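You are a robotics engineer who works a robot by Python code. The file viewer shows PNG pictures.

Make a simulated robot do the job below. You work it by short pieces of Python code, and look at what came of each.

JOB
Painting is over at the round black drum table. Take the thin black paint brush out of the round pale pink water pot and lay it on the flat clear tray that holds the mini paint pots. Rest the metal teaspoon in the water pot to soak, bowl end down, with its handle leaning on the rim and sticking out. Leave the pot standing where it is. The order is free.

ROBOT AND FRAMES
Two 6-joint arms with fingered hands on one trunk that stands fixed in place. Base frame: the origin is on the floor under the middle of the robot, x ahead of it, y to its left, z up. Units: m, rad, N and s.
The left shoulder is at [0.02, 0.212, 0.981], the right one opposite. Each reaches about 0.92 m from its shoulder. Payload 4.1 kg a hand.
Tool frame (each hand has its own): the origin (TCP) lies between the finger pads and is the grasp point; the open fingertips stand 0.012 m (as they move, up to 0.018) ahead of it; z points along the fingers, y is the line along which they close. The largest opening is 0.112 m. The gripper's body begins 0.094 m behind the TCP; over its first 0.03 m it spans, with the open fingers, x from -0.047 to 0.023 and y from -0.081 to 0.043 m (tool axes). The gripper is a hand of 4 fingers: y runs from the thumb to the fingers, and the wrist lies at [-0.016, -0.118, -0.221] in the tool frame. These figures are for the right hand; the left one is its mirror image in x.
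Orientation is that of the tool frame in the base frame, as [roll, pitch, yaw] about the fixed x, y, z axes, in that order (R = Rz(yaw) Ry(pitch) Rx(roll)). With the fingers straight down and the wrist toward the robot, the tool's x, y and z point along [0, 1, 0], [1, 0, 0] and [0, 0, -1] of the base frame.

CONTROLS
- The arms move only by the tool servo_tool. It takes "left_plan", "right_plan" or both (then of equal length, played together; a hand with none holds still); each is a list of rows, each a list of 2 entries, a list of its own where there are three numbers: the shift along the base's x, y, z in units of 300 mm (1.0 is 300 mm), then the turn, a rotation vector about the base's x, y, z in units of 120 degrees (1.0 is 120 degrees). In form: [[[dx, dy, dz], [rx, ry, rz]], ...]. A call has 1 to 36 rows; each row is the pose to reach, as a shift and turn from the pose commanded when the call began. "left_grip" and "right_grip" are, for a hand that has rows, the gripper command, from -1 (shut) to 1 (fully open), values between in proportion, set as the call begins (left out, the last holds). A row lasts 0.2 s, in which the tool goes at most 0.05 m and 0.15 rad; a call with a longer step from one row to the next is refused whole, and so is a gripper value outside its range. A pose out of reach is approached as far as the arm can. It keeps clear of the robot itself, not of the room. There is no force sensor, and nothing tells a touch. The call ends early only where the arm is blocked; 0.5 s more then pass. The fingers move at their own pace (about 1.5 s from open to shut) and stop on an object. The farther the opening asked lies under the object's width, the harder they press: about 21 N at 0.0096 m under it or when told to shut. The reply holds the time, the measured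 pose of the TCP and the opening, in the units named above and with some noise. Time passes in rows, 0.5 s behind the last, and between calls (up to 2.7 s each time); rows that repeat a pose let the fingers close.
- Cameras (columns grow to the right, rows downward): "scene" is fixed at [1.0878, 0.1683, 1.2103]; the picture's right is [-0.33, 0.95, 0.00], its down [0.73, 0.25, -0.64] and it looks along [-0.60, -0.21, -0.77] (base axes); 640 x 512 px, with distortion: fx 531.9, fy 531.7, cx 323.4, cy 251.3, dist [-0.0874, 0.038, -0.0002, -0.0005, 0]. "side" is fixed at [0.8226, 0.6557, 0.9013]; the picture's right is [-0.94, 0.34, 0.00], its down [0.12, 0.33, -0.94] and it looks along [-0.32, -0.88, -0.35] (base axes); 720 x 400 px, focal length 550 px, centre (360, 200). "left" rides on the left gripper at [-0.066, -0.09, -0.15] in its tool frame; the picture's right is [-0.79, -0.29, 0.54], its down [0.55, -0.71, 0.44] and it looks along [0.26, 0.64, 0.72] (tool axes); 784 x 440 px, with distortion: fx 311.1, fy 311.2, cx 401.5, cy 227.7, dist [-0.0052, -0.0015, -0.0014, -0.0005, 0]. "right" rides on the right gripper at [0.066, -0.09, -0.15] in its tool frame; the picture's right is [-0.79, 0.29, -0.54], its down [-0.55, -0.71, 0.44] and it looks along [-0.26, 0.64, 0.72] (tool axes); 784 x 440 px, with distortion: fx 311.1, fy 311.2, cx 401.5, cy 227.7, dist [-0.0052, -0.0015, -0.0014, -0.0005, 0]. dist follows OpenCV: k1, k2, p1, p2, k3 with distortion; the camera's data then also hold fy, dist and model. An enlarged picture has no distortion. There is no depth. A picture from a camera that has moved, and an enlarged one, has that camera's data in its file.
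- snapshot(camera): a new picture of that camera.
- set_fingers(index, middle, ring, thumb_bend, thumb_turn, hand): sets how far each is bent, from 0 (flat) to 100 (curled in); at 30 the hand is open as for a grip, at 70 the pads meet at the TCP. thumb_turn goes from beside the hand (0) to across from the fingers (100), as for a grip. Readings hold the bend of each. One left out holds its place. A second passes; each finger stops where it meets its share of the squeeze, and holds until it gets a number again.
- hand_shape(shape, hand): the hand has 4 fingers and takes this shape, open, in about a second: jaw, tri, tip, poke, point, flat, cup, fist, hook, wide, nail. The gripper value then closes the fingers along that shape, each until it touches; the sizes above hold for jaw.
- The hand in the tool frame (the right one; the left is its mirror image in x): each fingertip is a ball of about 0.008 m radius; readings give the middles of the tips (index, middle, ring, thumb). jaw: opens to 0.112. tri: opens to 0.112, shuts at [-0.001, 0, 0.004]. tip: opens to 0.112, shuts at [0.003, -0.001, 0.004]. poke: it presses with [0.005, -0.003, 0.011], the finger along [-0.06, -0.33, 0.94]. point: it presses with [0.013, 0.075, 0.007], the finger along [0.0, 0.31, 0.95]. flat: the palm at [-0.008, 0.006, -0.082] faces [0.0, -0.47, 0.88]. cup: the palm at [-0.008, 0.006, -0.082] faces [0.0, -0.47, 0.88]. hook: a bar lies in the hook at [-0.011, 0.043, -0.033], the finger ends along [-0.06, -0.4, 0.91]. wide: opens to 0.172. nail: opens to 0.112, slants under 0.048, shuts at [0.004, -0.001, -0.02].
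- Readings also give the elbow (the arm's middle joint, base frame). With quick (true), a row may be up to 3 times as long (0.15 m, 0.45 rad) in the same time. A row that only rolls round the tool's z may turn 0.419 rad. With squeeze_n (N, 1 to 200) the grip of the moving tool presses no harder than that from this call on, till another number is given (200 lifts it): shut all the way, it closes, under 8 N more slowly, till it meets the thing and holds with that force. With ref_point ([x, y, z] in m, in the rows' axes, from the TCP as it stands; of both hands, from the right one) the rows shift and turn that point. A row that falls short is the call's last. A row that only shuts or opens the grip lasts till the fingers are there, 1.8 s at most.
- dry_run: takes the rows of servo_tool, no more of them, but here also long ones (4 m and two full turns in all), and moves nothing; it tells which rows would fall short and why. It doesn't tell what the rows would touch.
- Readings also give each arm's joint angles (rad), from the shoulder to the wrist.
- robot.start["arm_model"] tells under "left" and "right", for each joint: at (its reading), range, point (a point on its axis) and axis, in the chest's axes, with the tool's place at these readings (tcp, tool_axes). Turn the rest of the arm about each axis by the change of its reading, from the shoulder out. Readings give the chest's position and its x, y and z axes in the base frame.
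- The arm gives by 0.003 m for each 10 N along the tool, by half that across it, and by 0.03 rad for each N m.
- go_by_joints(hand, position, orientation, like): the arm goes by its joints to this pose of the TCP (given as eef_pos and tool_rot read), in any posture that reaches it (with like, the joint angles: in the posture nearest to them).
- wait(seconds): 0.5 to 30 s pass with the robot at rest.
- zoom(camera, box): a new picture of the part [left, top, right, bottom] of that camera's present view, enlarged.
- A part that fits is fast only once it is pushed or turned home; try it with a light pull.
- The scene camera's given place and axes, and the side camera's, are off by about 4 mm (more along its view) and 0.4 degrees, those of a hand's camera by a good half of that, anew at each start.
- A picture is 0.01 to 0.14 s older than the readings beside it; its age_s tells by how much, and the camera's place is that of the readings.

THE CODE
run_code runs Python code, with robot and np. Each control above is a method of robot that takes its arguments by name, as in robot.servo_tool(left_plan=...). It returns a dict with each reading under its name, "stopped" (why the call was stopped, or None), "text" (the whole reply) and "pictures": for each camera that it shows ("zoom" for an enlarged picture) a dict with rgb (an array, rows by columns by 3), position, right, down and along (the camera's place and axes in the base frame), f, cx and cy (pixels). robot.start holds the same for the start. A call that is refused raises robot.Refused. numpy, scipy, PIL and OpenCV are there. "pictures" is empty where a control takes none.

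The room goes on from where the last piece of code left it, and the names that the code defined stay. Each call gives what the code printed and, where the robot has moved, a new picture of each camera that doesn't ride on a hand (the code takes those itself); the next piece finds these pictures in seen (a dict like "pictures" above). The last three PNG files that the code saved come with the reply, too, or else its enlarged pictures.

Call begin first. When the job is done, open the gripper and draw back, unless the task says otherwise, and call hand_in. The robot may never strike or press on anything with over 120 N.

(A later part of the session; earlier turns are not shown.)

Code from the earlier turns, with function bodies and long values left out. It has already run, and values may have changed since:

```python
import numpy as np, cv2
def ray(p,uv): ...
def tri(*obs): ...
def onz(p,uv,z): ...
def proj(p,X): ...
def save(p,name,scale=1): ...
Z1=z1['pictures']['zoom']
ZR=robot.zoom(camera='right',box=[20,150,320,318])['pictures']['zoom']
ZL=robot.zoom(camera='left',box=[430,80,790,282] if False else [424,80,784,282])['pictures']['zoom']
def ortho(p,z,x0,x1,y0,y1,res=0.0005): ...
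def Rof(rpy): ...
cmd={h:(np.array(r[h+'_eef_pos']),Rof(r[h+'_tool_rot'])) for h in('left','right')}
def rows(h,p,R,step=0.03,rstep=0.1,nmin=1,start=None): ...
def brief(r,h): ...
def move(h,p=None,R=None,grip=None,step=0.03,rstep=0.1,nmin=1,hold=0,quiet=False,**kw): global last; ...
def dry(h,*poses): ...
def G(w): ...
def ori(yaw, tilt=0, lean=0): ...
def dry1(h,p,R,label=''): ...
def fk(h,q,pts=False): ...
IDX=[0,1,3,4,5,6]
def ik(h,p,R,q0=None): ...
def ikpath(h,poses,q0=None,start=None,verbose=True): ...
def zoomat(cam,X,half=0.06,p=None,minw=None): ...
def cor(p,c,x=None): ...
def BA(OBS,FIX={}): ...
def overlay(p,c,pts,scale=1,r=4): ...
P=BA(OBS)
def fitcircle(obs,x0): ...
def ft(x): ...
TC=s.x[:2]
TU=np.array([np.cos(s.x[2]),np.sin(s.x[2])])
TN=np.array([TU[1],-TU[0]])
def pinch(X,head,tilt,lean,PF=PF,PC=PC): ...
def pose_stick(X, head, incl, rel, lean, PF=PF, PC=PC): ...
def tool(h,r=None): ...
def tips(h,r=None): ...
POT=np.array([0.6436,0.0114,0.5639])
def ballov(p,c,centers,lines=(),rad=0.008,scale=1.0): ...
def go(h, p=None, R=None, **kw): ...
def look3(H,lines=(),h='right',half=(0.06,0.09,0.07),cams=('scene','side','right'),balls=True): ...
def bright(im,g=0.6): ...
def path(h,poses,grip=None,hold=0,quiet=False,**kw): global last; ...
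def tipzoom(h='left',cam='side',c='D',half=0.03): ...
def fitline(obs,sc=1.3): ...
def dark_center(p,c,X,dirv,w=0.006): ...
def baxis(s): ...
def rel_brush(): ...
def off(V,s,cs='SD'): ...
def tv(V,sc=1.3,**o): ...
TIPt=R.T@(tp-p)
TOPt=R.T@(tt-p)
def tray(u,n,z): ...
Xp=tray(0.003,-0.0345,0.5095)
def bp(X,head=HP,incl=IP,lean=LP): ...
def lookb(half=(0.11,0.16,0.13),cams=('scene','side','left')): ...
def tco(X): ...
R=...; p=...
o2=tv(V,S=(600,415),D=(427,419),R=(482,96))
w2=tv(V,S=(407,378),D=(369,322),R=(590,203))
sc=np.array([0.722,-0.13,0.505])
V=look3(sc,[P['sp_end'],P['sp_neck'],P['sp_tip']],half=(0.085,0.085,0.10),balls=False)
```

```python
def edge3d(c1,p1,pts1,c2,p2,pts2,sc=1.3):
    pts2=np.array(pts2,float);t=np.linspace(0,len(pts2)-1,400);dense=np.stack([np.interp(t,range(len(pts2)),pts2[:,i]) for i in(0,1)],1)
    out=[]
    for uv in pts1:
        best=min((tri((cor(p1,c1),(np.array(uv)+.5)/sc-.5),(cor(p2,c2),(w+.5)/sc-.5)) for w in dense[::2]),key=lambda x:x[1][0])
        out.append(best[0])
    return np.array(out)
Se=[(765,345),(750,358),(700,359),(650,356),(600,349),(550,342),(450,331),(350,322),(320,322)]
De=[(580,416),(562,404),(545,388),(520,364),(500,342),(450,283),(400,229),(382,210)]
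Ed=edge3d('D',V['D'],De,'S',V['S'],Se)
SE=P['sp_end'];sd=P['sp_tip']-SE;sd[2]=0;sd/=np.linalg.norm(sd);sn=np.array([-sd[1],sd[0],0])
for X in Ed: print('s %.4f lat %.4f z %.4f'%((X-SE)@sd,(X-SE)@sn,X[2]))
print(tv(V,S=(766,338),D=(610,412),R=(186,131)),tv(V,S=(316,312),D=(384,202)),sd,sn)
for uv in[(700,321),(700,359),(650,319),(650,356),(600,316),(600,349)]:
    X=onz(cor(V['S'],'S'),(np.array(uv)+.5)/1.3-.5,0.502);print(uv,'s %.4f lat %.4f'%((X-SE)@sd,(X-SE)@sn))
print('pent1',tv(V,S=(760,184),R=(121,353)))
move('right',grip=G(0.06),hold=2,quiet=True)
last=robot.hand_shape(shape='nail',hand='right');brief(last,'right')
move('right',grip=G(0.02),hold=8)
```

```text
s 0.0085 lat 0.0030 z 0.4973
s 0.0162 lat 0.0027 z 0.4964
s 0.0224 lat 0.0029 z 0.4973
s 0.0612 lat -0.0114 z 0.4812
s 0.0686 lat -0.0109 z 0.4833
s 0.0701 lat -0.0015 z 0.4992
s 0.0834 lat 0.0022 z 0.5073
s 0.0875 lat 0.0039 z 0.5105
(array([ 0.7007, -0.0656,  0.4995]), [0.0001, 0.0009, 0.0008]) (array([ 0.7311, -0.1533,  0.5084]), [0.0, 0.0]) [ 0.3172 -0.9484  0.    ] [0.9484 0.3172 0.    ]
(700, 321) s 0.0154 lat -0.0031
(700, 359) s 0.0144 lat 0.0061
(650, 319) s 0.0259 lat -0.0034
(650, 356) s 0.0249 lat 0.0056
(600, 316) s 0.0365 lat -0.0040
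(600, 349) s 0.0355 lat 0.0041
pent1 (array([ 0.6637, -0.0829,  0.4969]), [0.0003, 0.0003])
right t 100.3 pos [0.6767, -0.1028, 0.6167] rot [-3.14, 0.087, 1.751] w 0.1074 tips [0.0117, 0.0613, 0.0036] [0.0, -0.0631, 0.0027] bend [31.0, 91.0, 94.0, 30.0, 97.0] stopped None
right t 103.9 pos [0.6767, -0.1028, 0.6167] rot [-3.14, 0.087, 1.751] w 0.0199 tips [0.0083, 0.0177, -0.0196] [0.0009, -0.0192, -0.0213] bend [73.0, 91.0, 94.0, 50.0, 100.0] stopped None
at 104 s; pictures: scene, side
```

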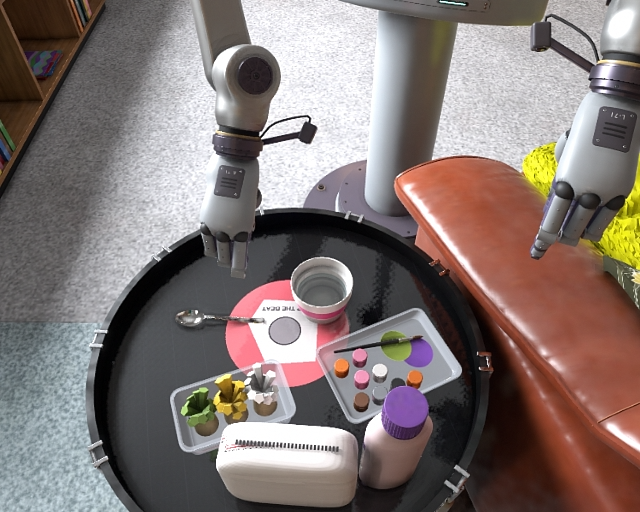

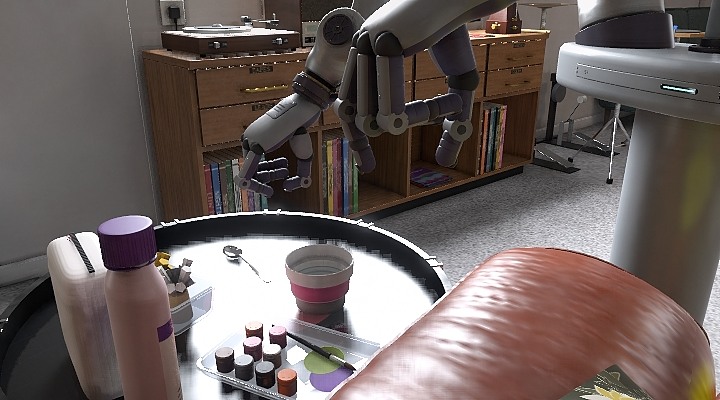

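```python
yn=np.array([0.0068,0.025,0.0]);yn/=np.linalg.norm(yn);PFn=np.stack([np.cross(yn,[0,0,1.]),yn,[0,0,1.]],1);PCn=np.array([0.0046,-0.001,-0.011])
ZT=0.4975
Xs=SE+sd*0.025;Xs[2]=ZT
def sp(X,head=108.5,incl=0,rel=5,lean=0): return pose_stick(X,head,incl,rel,lean,PFn,PCn)
def inpot(head,ang,dtip=0.012,ztip=0.507,L=0.115):
    hd=np.array([np.cos(np.radians(head)),np.sin(np.radians(head)),0])
    tip=np.r_[POT[:2],ztip]-hd*dtip
    return tip+L*(hd*np.cos(np.radians(ang))+np.array([0,0,np.sin(np.radians(ang))]))
q=ikpath('right',[sp(Xs+[0,0,0.03]),sp(Xs),sp(Xs+[0,0,0.12])])
for head in(60,75,90,108,125):
    for lean in(0,15):
        print(head,lean);X=inpot(head,52)
        ikpath('right',[sp(X+[0,0,0.08],head,-52,5,lean),sp(X,head,-52,5,lean)],q0=q,start=sp(Xs+[0,0,0.12]))
go('right',*sp(Xs+[0,0,0.03]),step=0.015,hold=2)
SL=[np.r_[(SE+sd*s)[:2],z] for s,z in((0,0.4995),(0.0125,0.499),(0.025,0.4995),(0.05,0.502),(0.075,0.506),(0.094,0.5084))]
V=look3(Xs+[0,0,0.012],SL,half=(0.06,0.08,0.06))
```

```text
right [ 0.71  -0.093  0.517] q [ 0.03  1.61  1.08 -2.32  0.39  2.01] err 0.0000 worst 0.0000 maxstep 0.16
   right [ 0.71  -0.093  0.487] q [ 0.05  1.7   0.97 -2.3   0.36  1.97] err 0.0000 worst 0.0000 maxstep 0.06
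   right [ 0.71  -0.093  0.607] q [-0.03  1.38  1.32 -2.24  0.41  1.99] err 0.0000 worst 0.0000 maxstep 0.15
60 0
   right [0.675 0.067 0.667] q [-0.28  1.35  1.38 -1.92  0.41  3.  ] err 0.0554 worst 0.0554 maxstep 0.19
   right [0.675 0.067 0.587] q [-0.23  1.56  1.18 -1.97  0.4   3.  ] err 0.0595 worst 0.0595 maxstep 0.11
60 15
   right [0.677 0.065 0.667] q [-0.41  1.46  1.27 -1.74  0.73  3.  ] err 0.0729 worst 0.0729 maxstep 0.23
   right [0.677 0.065 0.587] q [-0.37  1.72  0.99 -1.77  0.75  3.  ] err 0.0744 worst 0.0748 maxstep 0.16
75 0
   right [0.66  0.073 0.667] q [-0.2   1.32  1.4  -2.2   0.21  3.  ] err 0.0524 worst 0.0524 maxstep 0.27
   right [0.66  0.073 0.587] q [-0.14  1.53  1.2  -2.25  0.18  3.  ] err 0.0569 worst 0.0569 maxstep 0.11
75 15
   right [0.662 0.072 0.667] q [-0.31  1.36  1.41 -2.04  0.5   3.  ] err 0.0760 worst 0.0760 maxstep 0.25
   right [0.662 0.072 0.587] q [-0.26  1.57  1.21 -2.08  0.49  3.  ] err 0.0802 worst 0.0802 maxstep 0.11
90 0
   right [0.643 0.075 0.667] q [-0.13  1.32  1.34 -2.45 -0.02  3.  ] err 0.0503 worst 0.0503 maxstep 0.32
   right [0.643 0.075 0.587] q [-0.08  1.53  1.13 -2.49 -0.05  3.  ] err 0.0547 worst 0.0547 maxstep 0.12
90 15
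   right [0.646 0.075 0.667] q [-0.22  1.31  1.44 -2.32  0.28  3.  ] err 0.0763 worst 0.0763 maxstep 0.29
   right [0.646 0.075 0.587] q [-0.17  1.52  1.24 -2.37  0.27  3.  ] err 0.0813 worst 0.0813 maxstep 0.11
108 0
   right [0.624 0.072 0.667] q [-0.14  1.31  1.53 -1.04 -0.36  1.37] err 0.0000 worst 0.0117 maxstep 2.15
   right [0.624 0.072 0.587] q [-0.09  1.5   1.37 -1.04 -0.39  1.32] err 0.0000 worst 0.0000 maxstep 0.10
108 15
   right [0.626 0.072 0.667] q [-0.14  1.3   1.38 -2.59  0.01  3.  ] err 0.0784 worst 0.0784 maxstep 0.33
   right [0.626 0.072 0.587] q [-0.09  1.5   1.17 -2.63 -0.02  3.  ] err 0.0836 worst 0.0836 maxstep 0.11
125 0
   right [0.607 0.063 0.667] q [-0.    1.36  1.34 -1.96 -0.51  1.96] err 0.0000 worst 0.0000 maxstep 1.28
   right [0.607 0.063 0.587] q [ 0.05  1.56  1.14 -1.99 -0.53  1.93] err 0.0000 worst 0.0000 maxstep 0.11
125 15
   right [0.609 0.065 0.667] q [-0.09  1.31  1.61 -0.98 -0.56  1.13] err 0.0000 worst 0.0301 maxstep 2.16
   right [0.609 0.065 0.587] q [-0.04  1.5   1.44 -1.02 -0.58  1.1 ] err 0.0000 worst 0.0000 maxstep 0.10
right t 106.0 pos [0.7113, -0.0904, 0.5154] rot [3.121, 0.082, 1.624] w 0.0199 tips [0.0083, 0.0177, -0.0196] [0.0009, -0.0192, -0.0213] bend [73.0, 91.0, 94.0, 50.0, 100.0] stopped None
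at 106 s; pictures: scene, side, a.png, b.png, c.png
```

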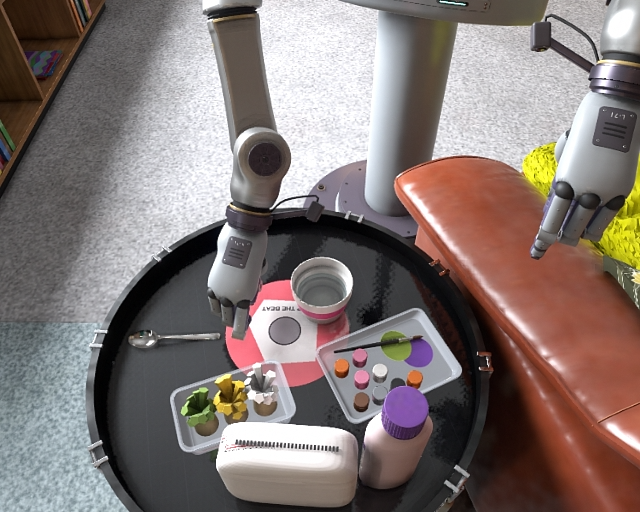

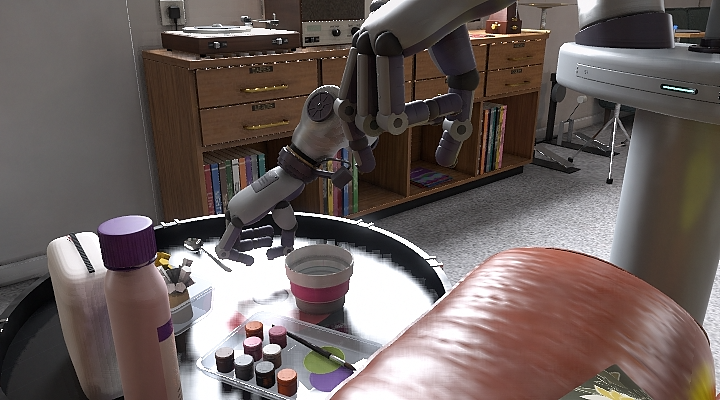

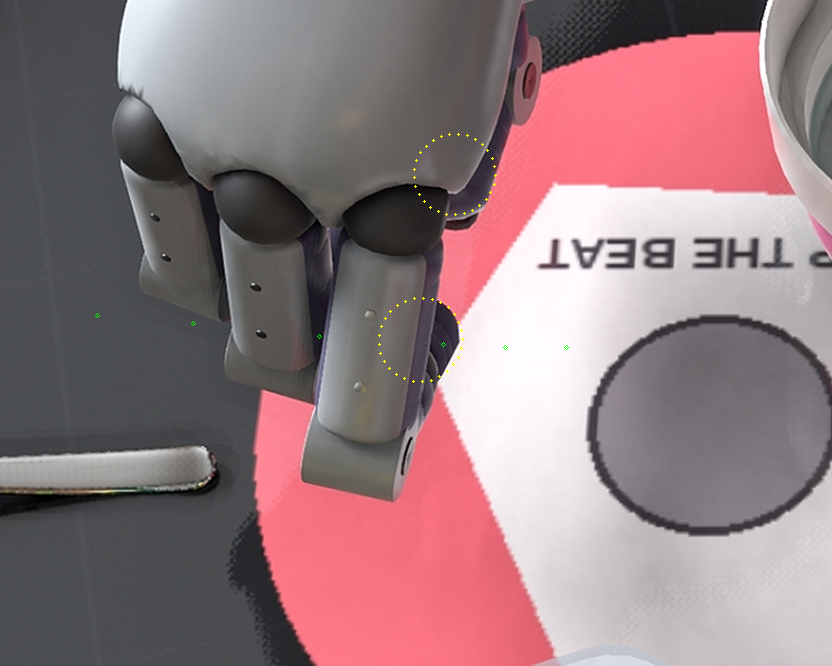

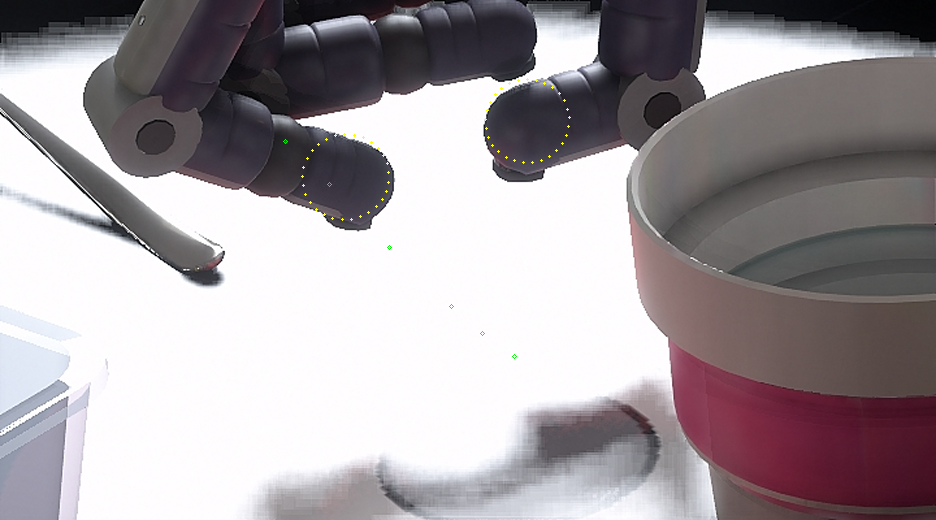

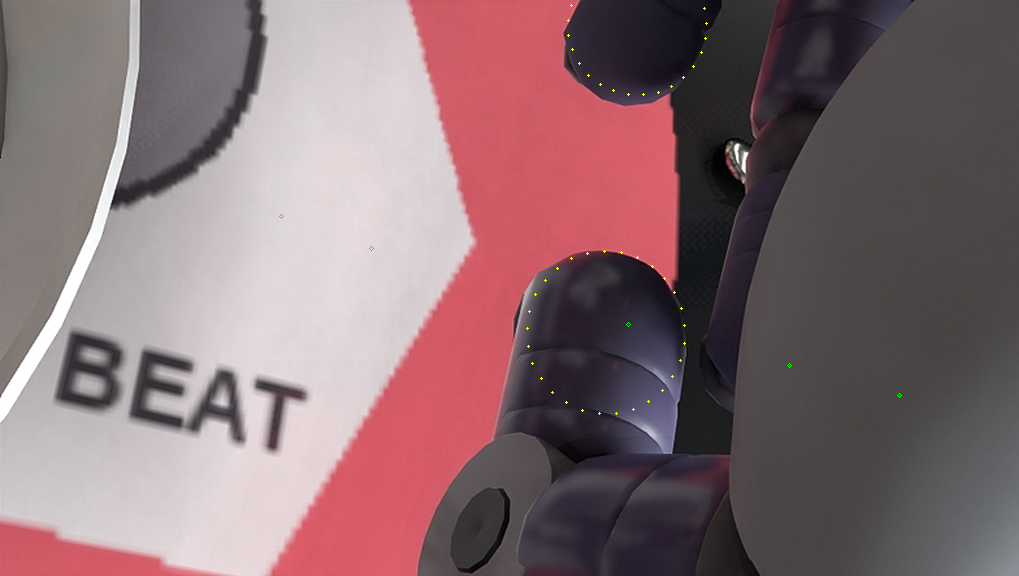

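```python
print(last['text'])
move('right',[0.70,-0.17,0.63],ori(95,5,0),step=0.02,hold=1)
last=robot.wait(seconds=2)
sc=np.array([0.775,-0.18,0.505])
V=look3(sc,[],half=(0.10,0.11,0.13),balls=False)
```

```text
t: 106.0
left_eef_pos: [0.6437, 0.2784, 0.7812]
left_tool_rot: [-3.13, 0.014, 1.561]
left_grip_width: 0.0502
left_shape: tip
left_bend: [53.0, 91.0, 94.0, 52.0, 100.0]
left_fingertips: [[-0.0093, 0.0313, 0.0056], [0.0103, -0.0146, -0.0352], [0.0265, -0.0207, -0.046], [-0.001, -0.0344, 0.0021]]
left_joint angles: [0.248, 0.81, 0.0, 1.464, 2.585, -0.202, -3.0]
left_elbow: [0.3056, 0.3594, 1.1703]
right_eef_pos: [0.7113, -0.0904, 0.5154]
right_tool_rot: [3.121, 0.082, 1.624]
right_grip_width: 0.0199
right_shape: nail
right_bend: [73.0, 91.0, 94.0, 50.0, 100.0]
right_fingertips: [[0.0083, 0.0177, -0.0196], [-0.0116, -0.0157, -0.0356], [-0.0266, -0.0222, -0.0451], [0.0009, -0.0192, -0.0213]]
right_joint angles: [0.03, 1.618, 0.0, 1.072, -2.299, 0.384, 1.993]
right_elbow: [0.3891, -0.2059, 0.9251]
right joints allow a turn about the tool's z of: [0.698, -0.524]
chest position: [0.0001, -0.001, 0.9816]
chest axes: [[1.0, 0.0, 0.0], [0.0, 1.0, 0.0], [0.0, 0.0, 1.0]]
right t 108.0 pos [0.7001, -0.1673, 0.6298] rot [3.137, 0.09, 1.658] w 0.0199 tips [0.0083, 0.0177, -0.0196] [0.0009, -0.0192, -0.0213] bend [73.0, 91.0, 94.0, 50.0, 100.0] stopped None
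at 110 s; pictures: scene, side, a.png, b.png, c.png
```

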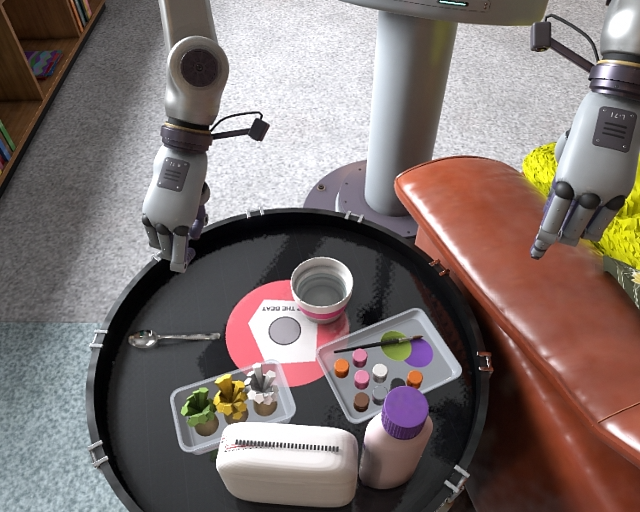

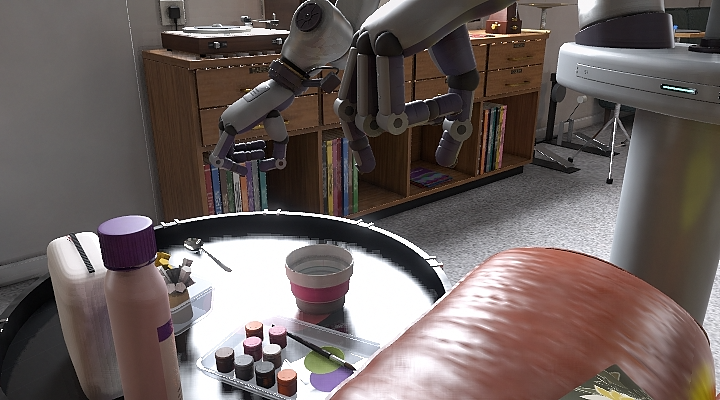

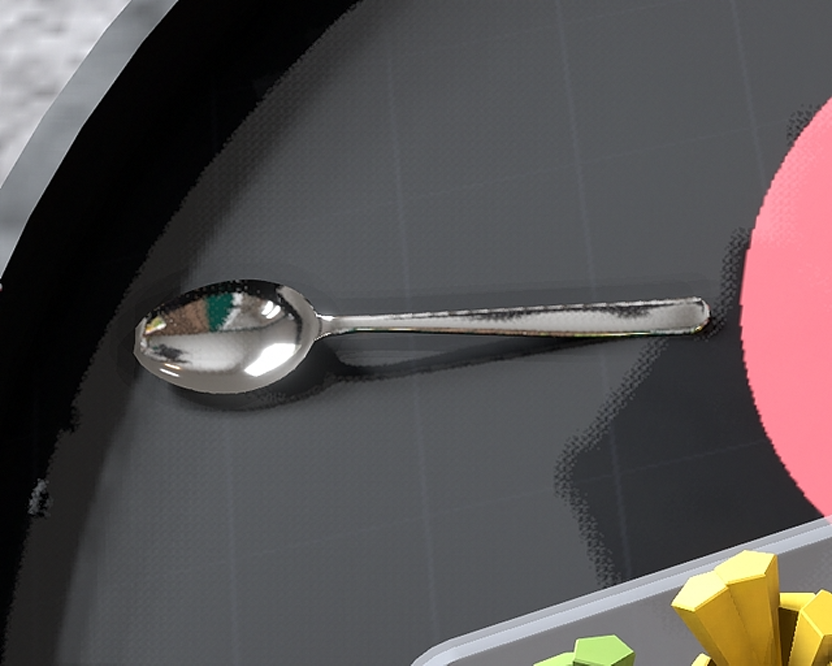

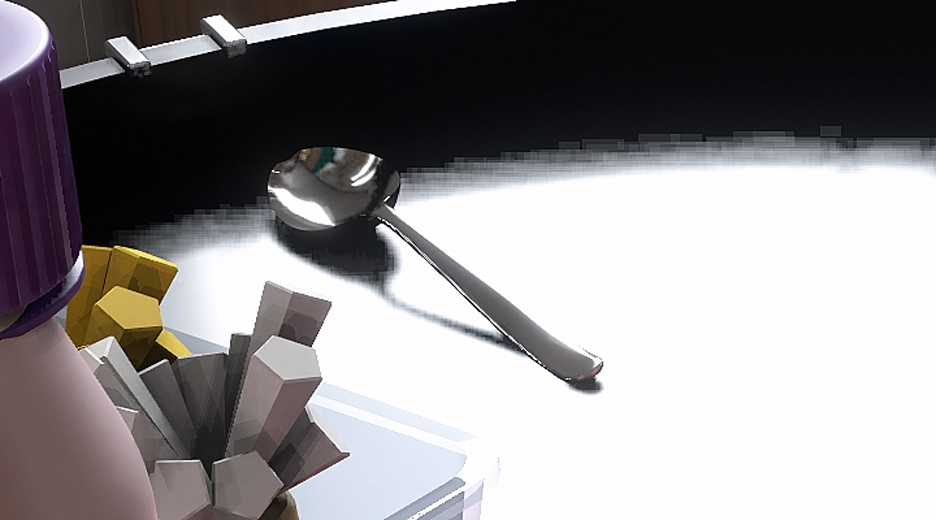

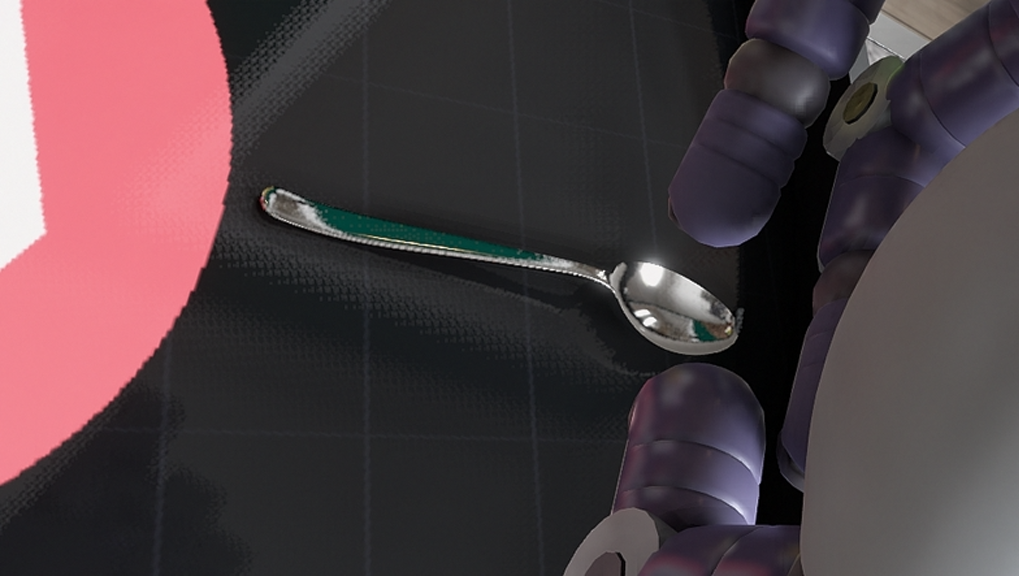

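```python
SE,e=tv(V,S=(710,314),D=(595,372),R=(262,198));print('end',SE,e)
SN,e=tv(V,S=(322,327),D=(383,211),R=(610,276));print('neck',SN,e)
ST,e=tv(V,S=(136,345),R=(738,327));print('tip',ST,e)
sd=SN-SE;sd[2]=0;sd/=np.linalg.norm(sd);sn=np.array([-sd[1],sd[0],0]);HS=np.degrees(np.arctan2(-sd[1],-sd[0]));print('heading to handle end',HS)
for uv in[(650,299),(650,335),(600,302),(600,336),(550,305),(550,337),(450,310),(450,335)]:
    X=onz(cor(V['S'],'S'),(np.array(uv)+.5)/1.3-.5,0.500);print(uv,'s %.4f lat %.4f'%((X-SE)@sd,(X-SE)@sn))
cS=cor(V['S'],'S')
print('planter corner',tri((cor(Z1,'S'),(338,375)),(cor(ZR,'R'),(490,78)),(cor(ZL,'L'),(277,151))))
for uv in[(830,518),(640,578),(440,642)]: print('planter edge',onz(cS,np.array(uv)/1.3,0.525))
print('yellow leaf',tv(V,S=(740,568),D=(147,268)))
Xs=SE+sd*0.025;Xs[2]=ZT
for rel in(0,5,10):
    print('rel',rel)
    q=ikpath('right',[sp(Xs+[0,0,0.03],HS,0,rel),sp(Xs,HS,0,rel),sp(Xs+[-0.05,0.03,0.15],HS,0,rel)])
for head in(100,110,120,130,140):
    for lean in(-15,0,10,20):
        X=inpot(head,52);p_,R_=sp(X,head,-52,5,lean)
        qq,e=ik('right',p_,R_,[0,1.5,0,1.2,-2.0,-0.5,2.0]);print(head,lean,np.round(qq[IDX],2),round(e,4))
```

```text
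end [ 0.75   -0.1191  0.5004] [0.001, 0.0003, 0.0009]
neck [ 0.7894 -0.2028  0.5095] [0.0005, 0.0013, 0.0013]
tip [ 0.8078 -0.2462  0.5062] [0.0015, 0.0015]
heading to handle end 115.16668802140157
(650, 299) s 0.0142 lat -0.0055
(650, 335) s 0.0139 lat 0.0049
(600, 302) s 0.0266 lat -0.0058
(600, 336) s 0.0262 lat 0.0040
(550, 305) s 0.0390 lat -0.0062
(550, 337) s 0.0385 lat 0.0030
(450, 310) s 0.0638 lat -0.0071
(450, 335) s 0.0632 lat 0.0001
planter corner (array([ 0.778 , -0.0104,  0.5405]), [0.0012, 0.0036, 0.0034])
planter edge [ 0.8011 -0.0579  0.525 ]
planter edge [ 0.8291 -0.0921  0.525 ]
planter edge [ 0.858  -0.1271  0.525 ]
yellow leaf (array([ 0.8379, -0.0555,  0.571 ]), [0.0006, 0.0006])
rel 0
   right [ 0.762 -0.146  0.516] q [ 0.01  1.79  0.5  -0.76  0.25  0.39] err 0.0069 worst 0.0069 maxstep 1.13
   right [ 0.762 -0.146  0.486] q [ 0.08  1.82  0.58 -1.28  0.14  0.86] err 0.0136 worst 0.0136 maxstep 0.37
   right [ 0.712 -0.116  0.636] q [ 0.05  1.29  1.34 -2.32  0.2   1.94] err 0.0000 worst 0.0003 maxstep 1.35
rel 5
   right [ 0.763 -0.147  0.517] q [ 0.02  1.8   0.52 -1.07  0.25  0.63] err 0.0002 worst 0.0002 maxstep 1.02
   right [ 0.763 -0.147  0.487] q [ 0.06  1.86  0.5  -1.34  0.19  0.87] err 0.0080 worst 0.0080 maxstep 0.14
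   right [ 0.713 -0.117  0.637] q [ 0.03  1.29  1.37 -2.35  0.3   1.94] err 0.0000 worst 0.0000 maxstep 0.52
rel 10
   right [ 0.763 -0.148  0.517] q [ 0.07  1.74  0.71 -1.85  0.24  1.33] err 0.0000 worst 0.0000 maxstep 0.37
   right [ 0.763 -0.148  0.487] q [ 0.05  1.9   0.46 -1.48  0.24  0.97] err 0.0039 worst 0.0039 maxstep 0.26
   right [ 0.713 -0.118  0.637] q [-0.18  1.83  0.03 -0.6   0.87  0.15] err 0.0512 worst 0.0512 maxstep 0.73
100 -15 [ 0.01  1.57  1.1  -2.09 -0.4   2.33] 0.0
100 0 [-0.15  1.49  1.38 -0.67 -0.38  1.11] 0.0
100 10 [-0.2   1.51  1.43 -0.27 -0.56  0.82] 0.0
100 20 [-0.24  1.54  1.46 -0.05 -0.77  0.71] 0.0
110 -15 [ 0.04  1.65  0.82 -2.47 -0.65  2.56] 0.0
110 0 [-0.08  1.5   1.36 -1.14 -0.4   1.38] 0.0
110 10 [-0.13  1.49  1.45 -0.62 -0.53  0.97] 0.0
110 20 [-0.17  1.52  1.5  -0.34 -0.73  0.78] 0.0
120 -15 [ 0.06  1.84  0.33 -2.67 -1.01  2.68] 0.0029
120 0 [ 0.01  1.53  1.25 -1.71 -0.46  1.74] 0.0
120 10 [-0.06  1.5   1.42 -1.03 -0.51  1.17] 0.0
120 20 [-0.09  1.51  1.5  -0.65 -0.68  0.89] 0.0
130 -15 [ 0.06  1.83  0.33 -2.71 -1.09  2.57] 0.0157
130 0 [ 0.07  1.6   1.01 -2.21 -0.63  2.08] 0.0
130 10 [ 0.02  1.52  1.32 -1.52 -0.54  1.46] 0.0
130 20 [-0.02  1.51  1.45 -1.03 -0.64  1.06] 0.0
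140 -15 [ 0.05  1.82  0.31 -2.75 -1.16  2.47] 0.0285
140 0 [ 0.1   1.75  0.59 -2.51 -0.95  2.3 ] 0.0
140 10 [ 0.09  1.59  1.1  -2.02 -0.66  1.8 ] 0.0
140 20 [ 0.06  1.53  1.34 -1.47 -0.65  1.32] 0.0
at 110 s; pictures: none, as the robot has not moved
```

```python
Xs=SE+sd*0.022+sn*-0.0008;Xs[2]=ZT-0.001
for dl in(-10,0,10):
  for rel in(5,10,15,20):
    s=''
    for lean in(0,3,6):
        p_,R_=sp(Xs,HS+dl,0,rel,lean);best=None
        for q0 in([0.05,1.75,0,0.8,-2.2,0.3,1.8],[0.05,1.8,0,0.6,-1.3,0.3,0.9]):
            qq,e=ik('right',p_,R_,q0)
            if best is None or e<best[1]-1e-6:best=(qq,e)
        s+=' | l%d %s %.4f'%(lean,np.round(best[0][IDX],2),best[1])
    print(dl,rel,s)
```

```text
-10 5  | l0 [ 0.04  1.9   0.46 -1.44  0.31  1.12] 0.0061 | l3 [ 0.05  1.91  0.44 -1.54  0.28  1.22] 0.0004 | l6 [ 0.12  1.84  0.6  -2.17  0.25  1.81] 0.0000
-10 10  | l0 [ 0.03  1.92  0.44 -1.57  0.37  1.2 ] 0.0052 | l3 [ 0.05  1.92  0.46 -1.75  0.34  1.38] 0.0000 | l6 [ 0.1   1.85  0.61 -2.19  0.34  1.8 ] 0.0000
-10 15  | l0 [ 0.02  1.94  0.42 -1.69  0.43  1.27] 0.0055 | l3 [ 0.03  1.96  0.41 -1.79  0.41  1.37] 0.0005 | l6 [ 0.08  1.88  0.59 -2.19  0.42  1.76] 0.0000
-10 20  | l0 [ 0.01  1.97  0.41 -1.8   0.49  1.32] 0.0069 | l3 [ 0.02  1.98  0.4  -1.89  0.48  1.42] 0.0023 | l6 [ 0.05  1.93  0.52 -2.14  0.5   1.68] 0.0000
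0 5  | l0 [ 0.06  1.87  0.5  -1.33  0.2   0.87] 0.0070 | l3 [ 0.08  1.88  0.49 -1.43  0.15  0.97] 0.0014 | l6 [ 0.16  1.85  0.54 -2.21  0.07  1.69] 0.0000
0 10  | l0 [ 0.05  1.9   0.46 -1.48  0.25  0.97] 0.0030 | l3 [ 0.11  1.86  0.56 -1.99  0.19  1.45] 0.0000 | l6 [ 0.16  1.84  0.58 -2.43  0.17  1.86] 0.0000
0 15  | l0 [ 0.04  1.93  0.42 -1.65  0.3   1.08] 0.0005 | l3 [ 0.11  1.86  0.59 -2.19  0.27  1.61] 0.0000 | l6 [ 0.14  1.84  0.62 -2.49  0.27  1.89] 0.0000
0 20  | l0 [ 0.05  1.92  0.48 -1.93  0.36  1.31] 0.0000 | l3 [ 0.1   1.87  0.6  -2.28  0.36  1.65] 0.0000 | l6 [ 0.12  1.85  0.64 -2.51  0.38  1.87] 0.0000
10 5  | l0 [ 0.09  1.81  0.61 -1.41  0.07  0.79] 0.0121 | l3 [ 0.12  1.83  0.59 -1.54  0.02  0.91] 0.0070 | l6 [ 0.14  1.85  0.54 -1.62 -0.03  0.99] 0.0022
10 10  | l0 [ 0.07  1.86  0.52 -1.4   0.12  0.74] 0.0047 | l3 [ 0.11  1.87  0.52 -1.66  0.06  0.99] 0.0000 | l6 [ 0.2   1.9   0.4  -2.48 -0.06  1.76] 0.0000
10 15  | l0 [ 0.1   1.87  0.52 -1.84  0.15  1.11] 0.0000 | l3 [ 0.16  1.86  0.53 -2.4   0.09  1.64] 0.0000 | l6 [ 0.2   1.88  0.41 -2.86  0.01  2.09] 0.0009
10 20  | l0 [ 0.12  1.86  0.57 -2.28  0.21  1.48] 0.0000 | l3 [ 0.16  1.85  0.57 -2.61  0.19  1.8 ] 0.0000 | l6 [ 0.18  1.85  0.55 -2.86  0.18  2.06] 0.0012
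at 110 s; pictures: none, as the robot has not moved
```

```python
HK,RK,LK=HS-5,10,5
def pk(dz): return sp(Xs+[0,0,dz],HK,0,RK,LK)
ikpath('right',[pk(0.09),pk(0.025),pk(0)])
dry('right',pk(0.09),pk(0.025),pk(-0.003))
go('right',*pk(0.09),step=0.015)
go('right',*pk(0.025),step=0.01,hold=2)
SL=[np.r_[(SE+sd*s+sn*-0.0008)[:2],z] for s,z in((0,0.5),(0.0125,0.499),(0.022,0.4995),(0.05,0.502),(0.075,0.506),(0.093,0.509))]
print(last['right_joint angles'],tips('right'))
V=look3(Xs+[0,0,0.012],SL,half=(0.075,0.09,0.06))
```

```text
right [ 0.762 -0.145  0.577] q [ 0.08  1.53  1.03 -2.4   0.35  1.97] err 0.0000 worst 0.0000 maxstep 0.23
   right [ 0.762 -0.145  0.512] q [ 0.12  1.73  0.77 -2.35  0.3   1.89] err 0.0000 worst 0.0000 maxstep 0.15
   right [ 0.762 -0.145  0.487] q [ 0.12  1.85  0.6  -2.21  0.26  1.73] err 0.0000 worst 0.0000 maxstep 0.10
every row is in reach
right fingertips at the last pose, as now bent (base frame): [[0.776, -0.131, 0.503], [0.742, -0.15, 0.517], [0.736, -0.165, 0.528], [0.741, -0.14, 0.501]]
right t 111.8 pos [0.7632, -0.1433, 0.576] rot [3.019, 0.142, 1.64] w 0.0199 tips [0.0083, 0.0177, -0.0196] [0.0009, -0.0192, -0.0213] bend [73.0, 91.0, 94.0, 50.0, 100.0] stopped None
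right t 113.6 pos [0.7593, -0.1469, 0.5107] rot [3.001, 0.145, 1.637] w 0.0199 tips [0.0083, 0.0177, -0.0196] [0.0009, -0.0192, -0.0213] bend [73.0, 91.0, 94.0, 50.0, 100.0] stopped None
[0.126, 1.724, 0.0, 0.787, -2.416, 0.305, 1.944] [[ 0.7733 -0.1346  0.5312]
 [ 0.7393 -0.1549  0.5451]
 [ 0.7324 -0.169   0.5557]
 [ 0.7371 -0.1448  0.5288]]
at 114 s; pictures: scene, side, a.png, b.png, c.png
```

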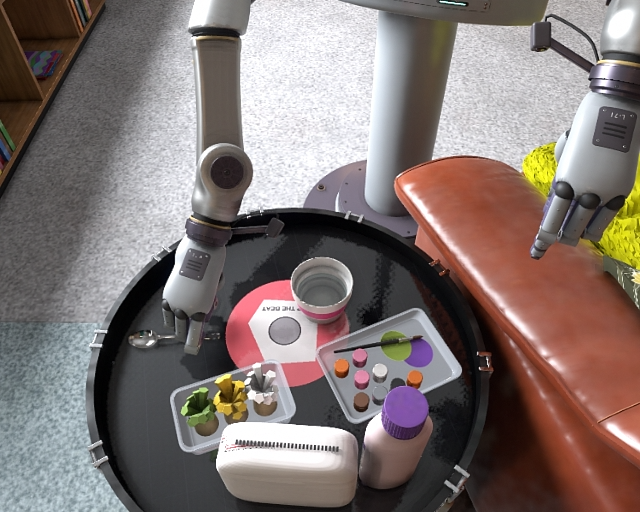

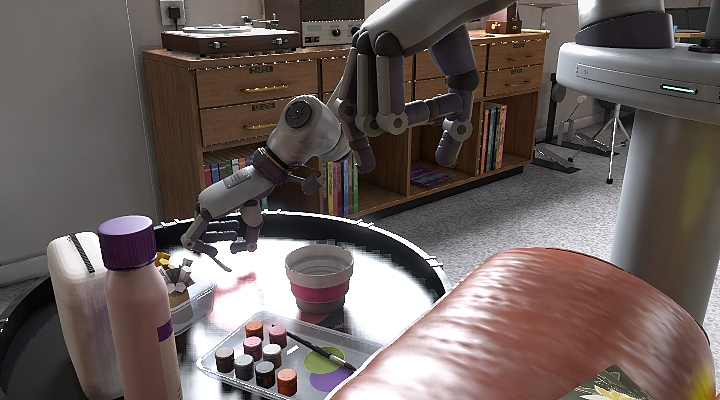

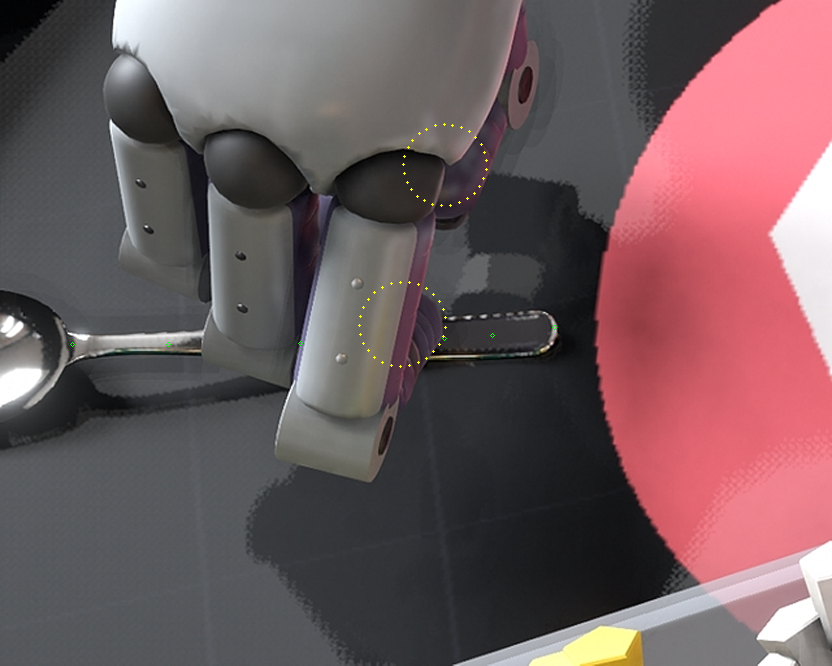

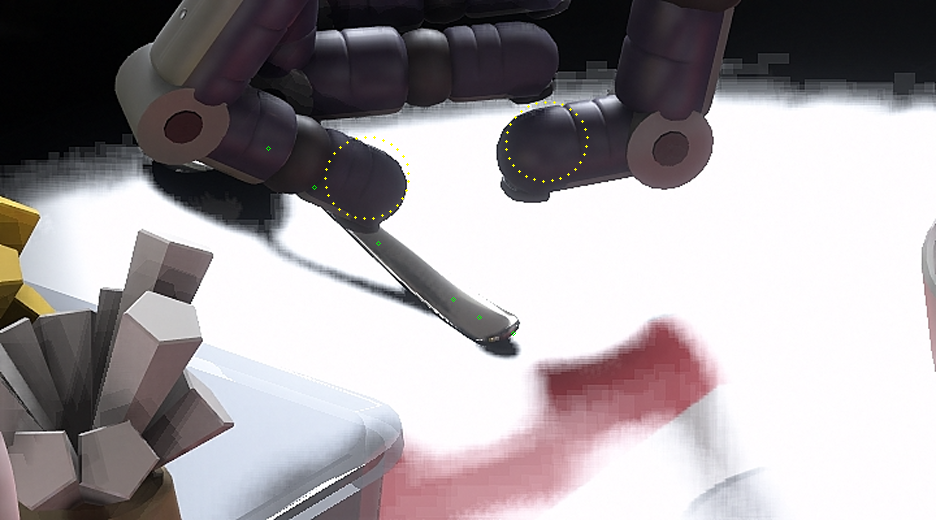

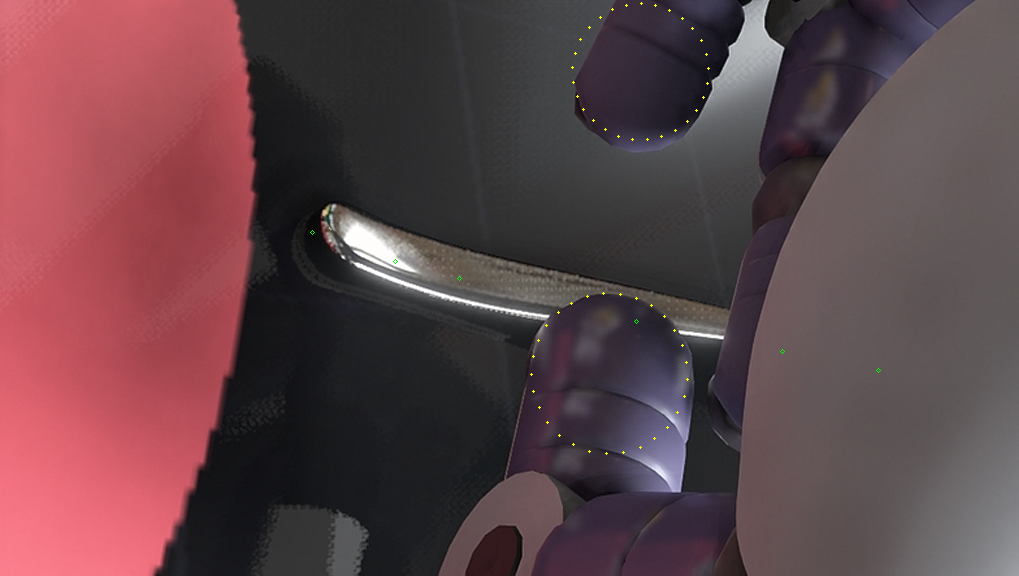

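```python
Xs=SE+sd*0.025+sn*0.0;Xs[2]=ZT
LK=2.5
ikpath('right',[pk(0.008),pk(0)])
go('right',*pk(0.010),step=0.005,rstep=0.02,hold=2)
def rel_sp():
    for t in tips('right')[[0,3]]: print('  tip (s,lat,z)',np.array([(t-SE)@sd,(t-SE)@sn,t[2]]))
rel_sp()
go('right',*pk(0.005),step=0.003,hold=2);rel_sp()
print(last['right_joint angles'])
V=look3(Xs+[0,0,0.008],SL,half=(0.075,0.09,0.05))
```

```text
right [ 0.763 -0.148  0.495] q [ 0.08  1.84  0.59 -1.92  0.28  1.47] err 0.0000 worst 0.0000 maxstep 0.26
   right [ 0.763 -0.148  0.487] q [ 0.06  1.93  0.43 -1.62  0.28  1.18] err 0.0001 worst 0.0001 maxstep 0.22
right t 114.7 pos [0.7629, -0.1475, 0.4996] rot [3.06, 0.152, 1.649] w 0.0199 tips [0.0083, 0.0177, -0.0196] [0.0009, -0.0192, -0.0213] bend [73.0, 91.0, 94.0, 50.0, 100.0] stopped None
  tip (s,lat,z) [0.0262 0.0186 0.5191]
  tip (s,lat,z) [ 0.0202 -0.0186  0.5189]
right t 115.9 pos [0.7647, -0.1485, 0.4908] rot [3.048, 0.16, 1.648] w 0.0199 tips [0.0083, 0.0177, -0.0196] [0.0009, -0.0192, -0.0213] bend [73.0, 91.0, 94.0, 50.0, 100.0] stopped None
  tip (s,lat,z) [0.0276 0.0196 0.5104]
  tip (s,lat,z) [ 0.0217 -0.0176  0.5098]
[0.072, 1.887, 0.0, 0.497, -1.778, 0.272, 1.321]
at 116 s; pictures: scene, side, a.png, b.png, c.png
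```

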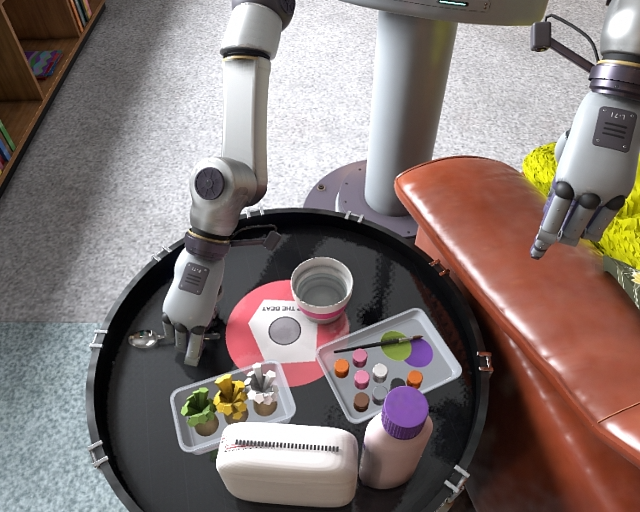

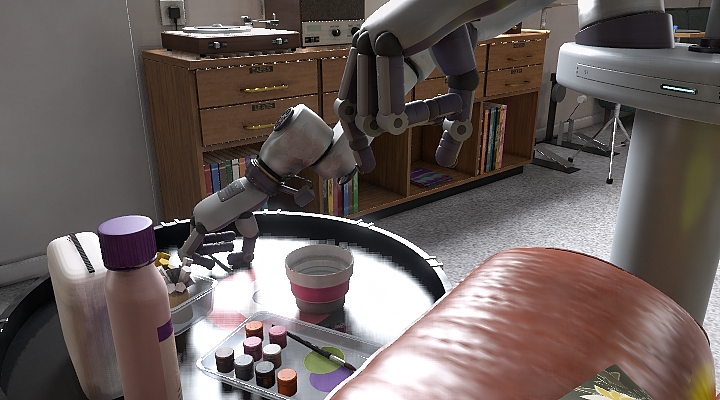

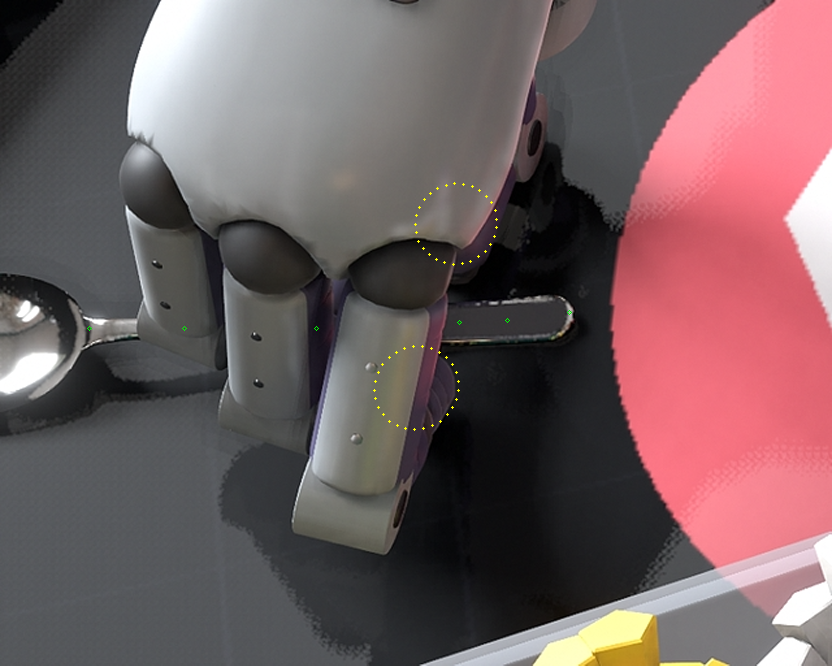

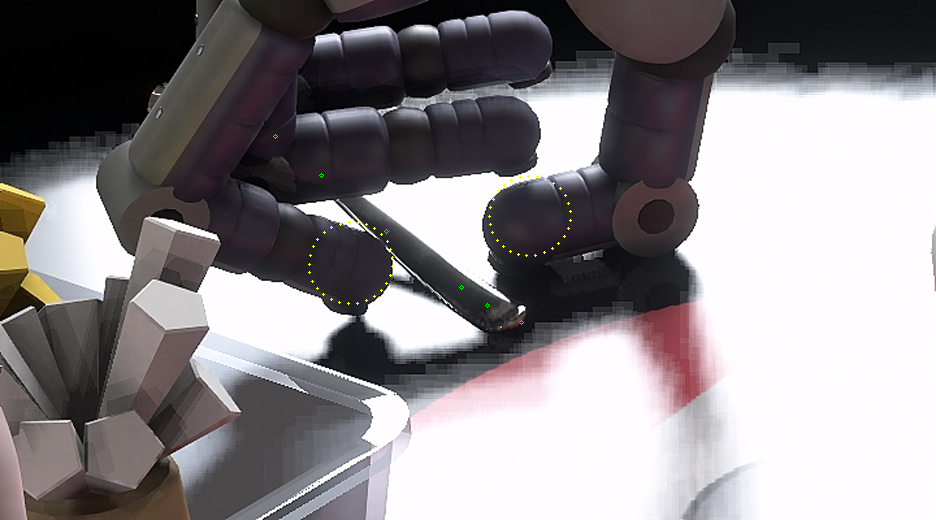

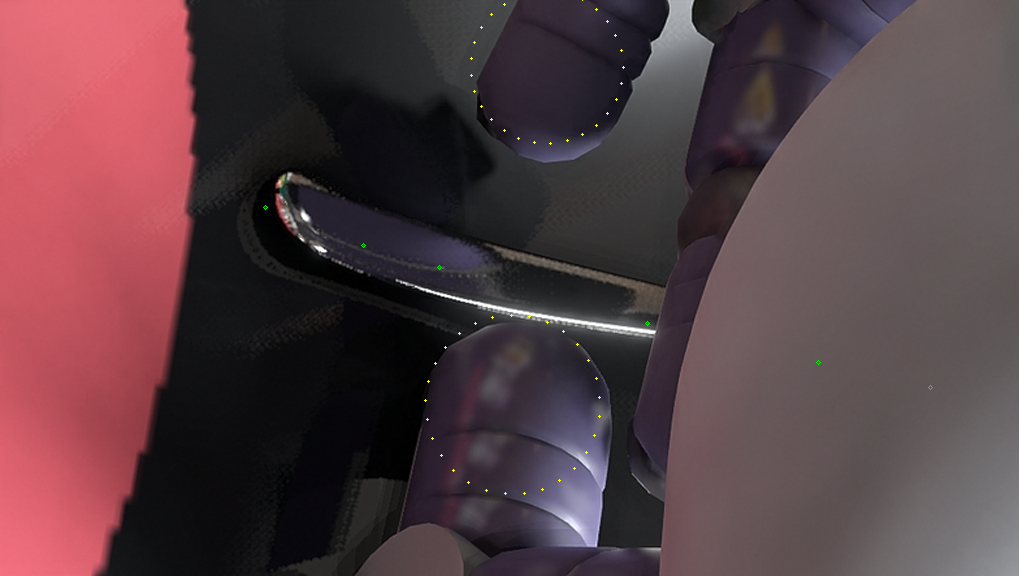

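```python
p,R=tool('right');cmd['right']=(p,R)
move('right',p+[0,0,-0.001],R,hold=1);rel_sp()
move('right',grip=-1,hold=9,squeeze_n=5);rel_sp()
V=look3(Xs+[0,0,0.008],SL,half=(0.09,0.09,0.05))
```

```text
right t 116.4 pos [0.7644, -0.1491, 0.4909] rot [3.048, 0.16, 1.648] w 0.0199 tips [0.0083, 0.0177, -0.0196] [0.0009, -0.0192, -0.0213] bend [73.0, 91.0, 94.0, 50.0, 100.0] stopped None
  tip (s,lat,z) [0.0281 0.0191 0.5105]
  tip (s,lat,z) [ 0.0221 -0.0181  0.5099]
right t 119.6 pos [0.7645, -0.149, 0.491] rot [3.047, 0.159, 1.647] w 0.0004 tips [0.0063, 0.006, -0.02] [0.0011, -0.0114, -0.0209] bend [78.0, 100.0, 100.0, 100.0, 100.0] stopped None
  tip (s,lat,z) [0.0258 0.0076 0.5102]
  tip (s,lat,z) [ 0.0246 -0.0106  0.5103]
at 120 s; pictures: scene, side, a.png, b.png, c.png
```

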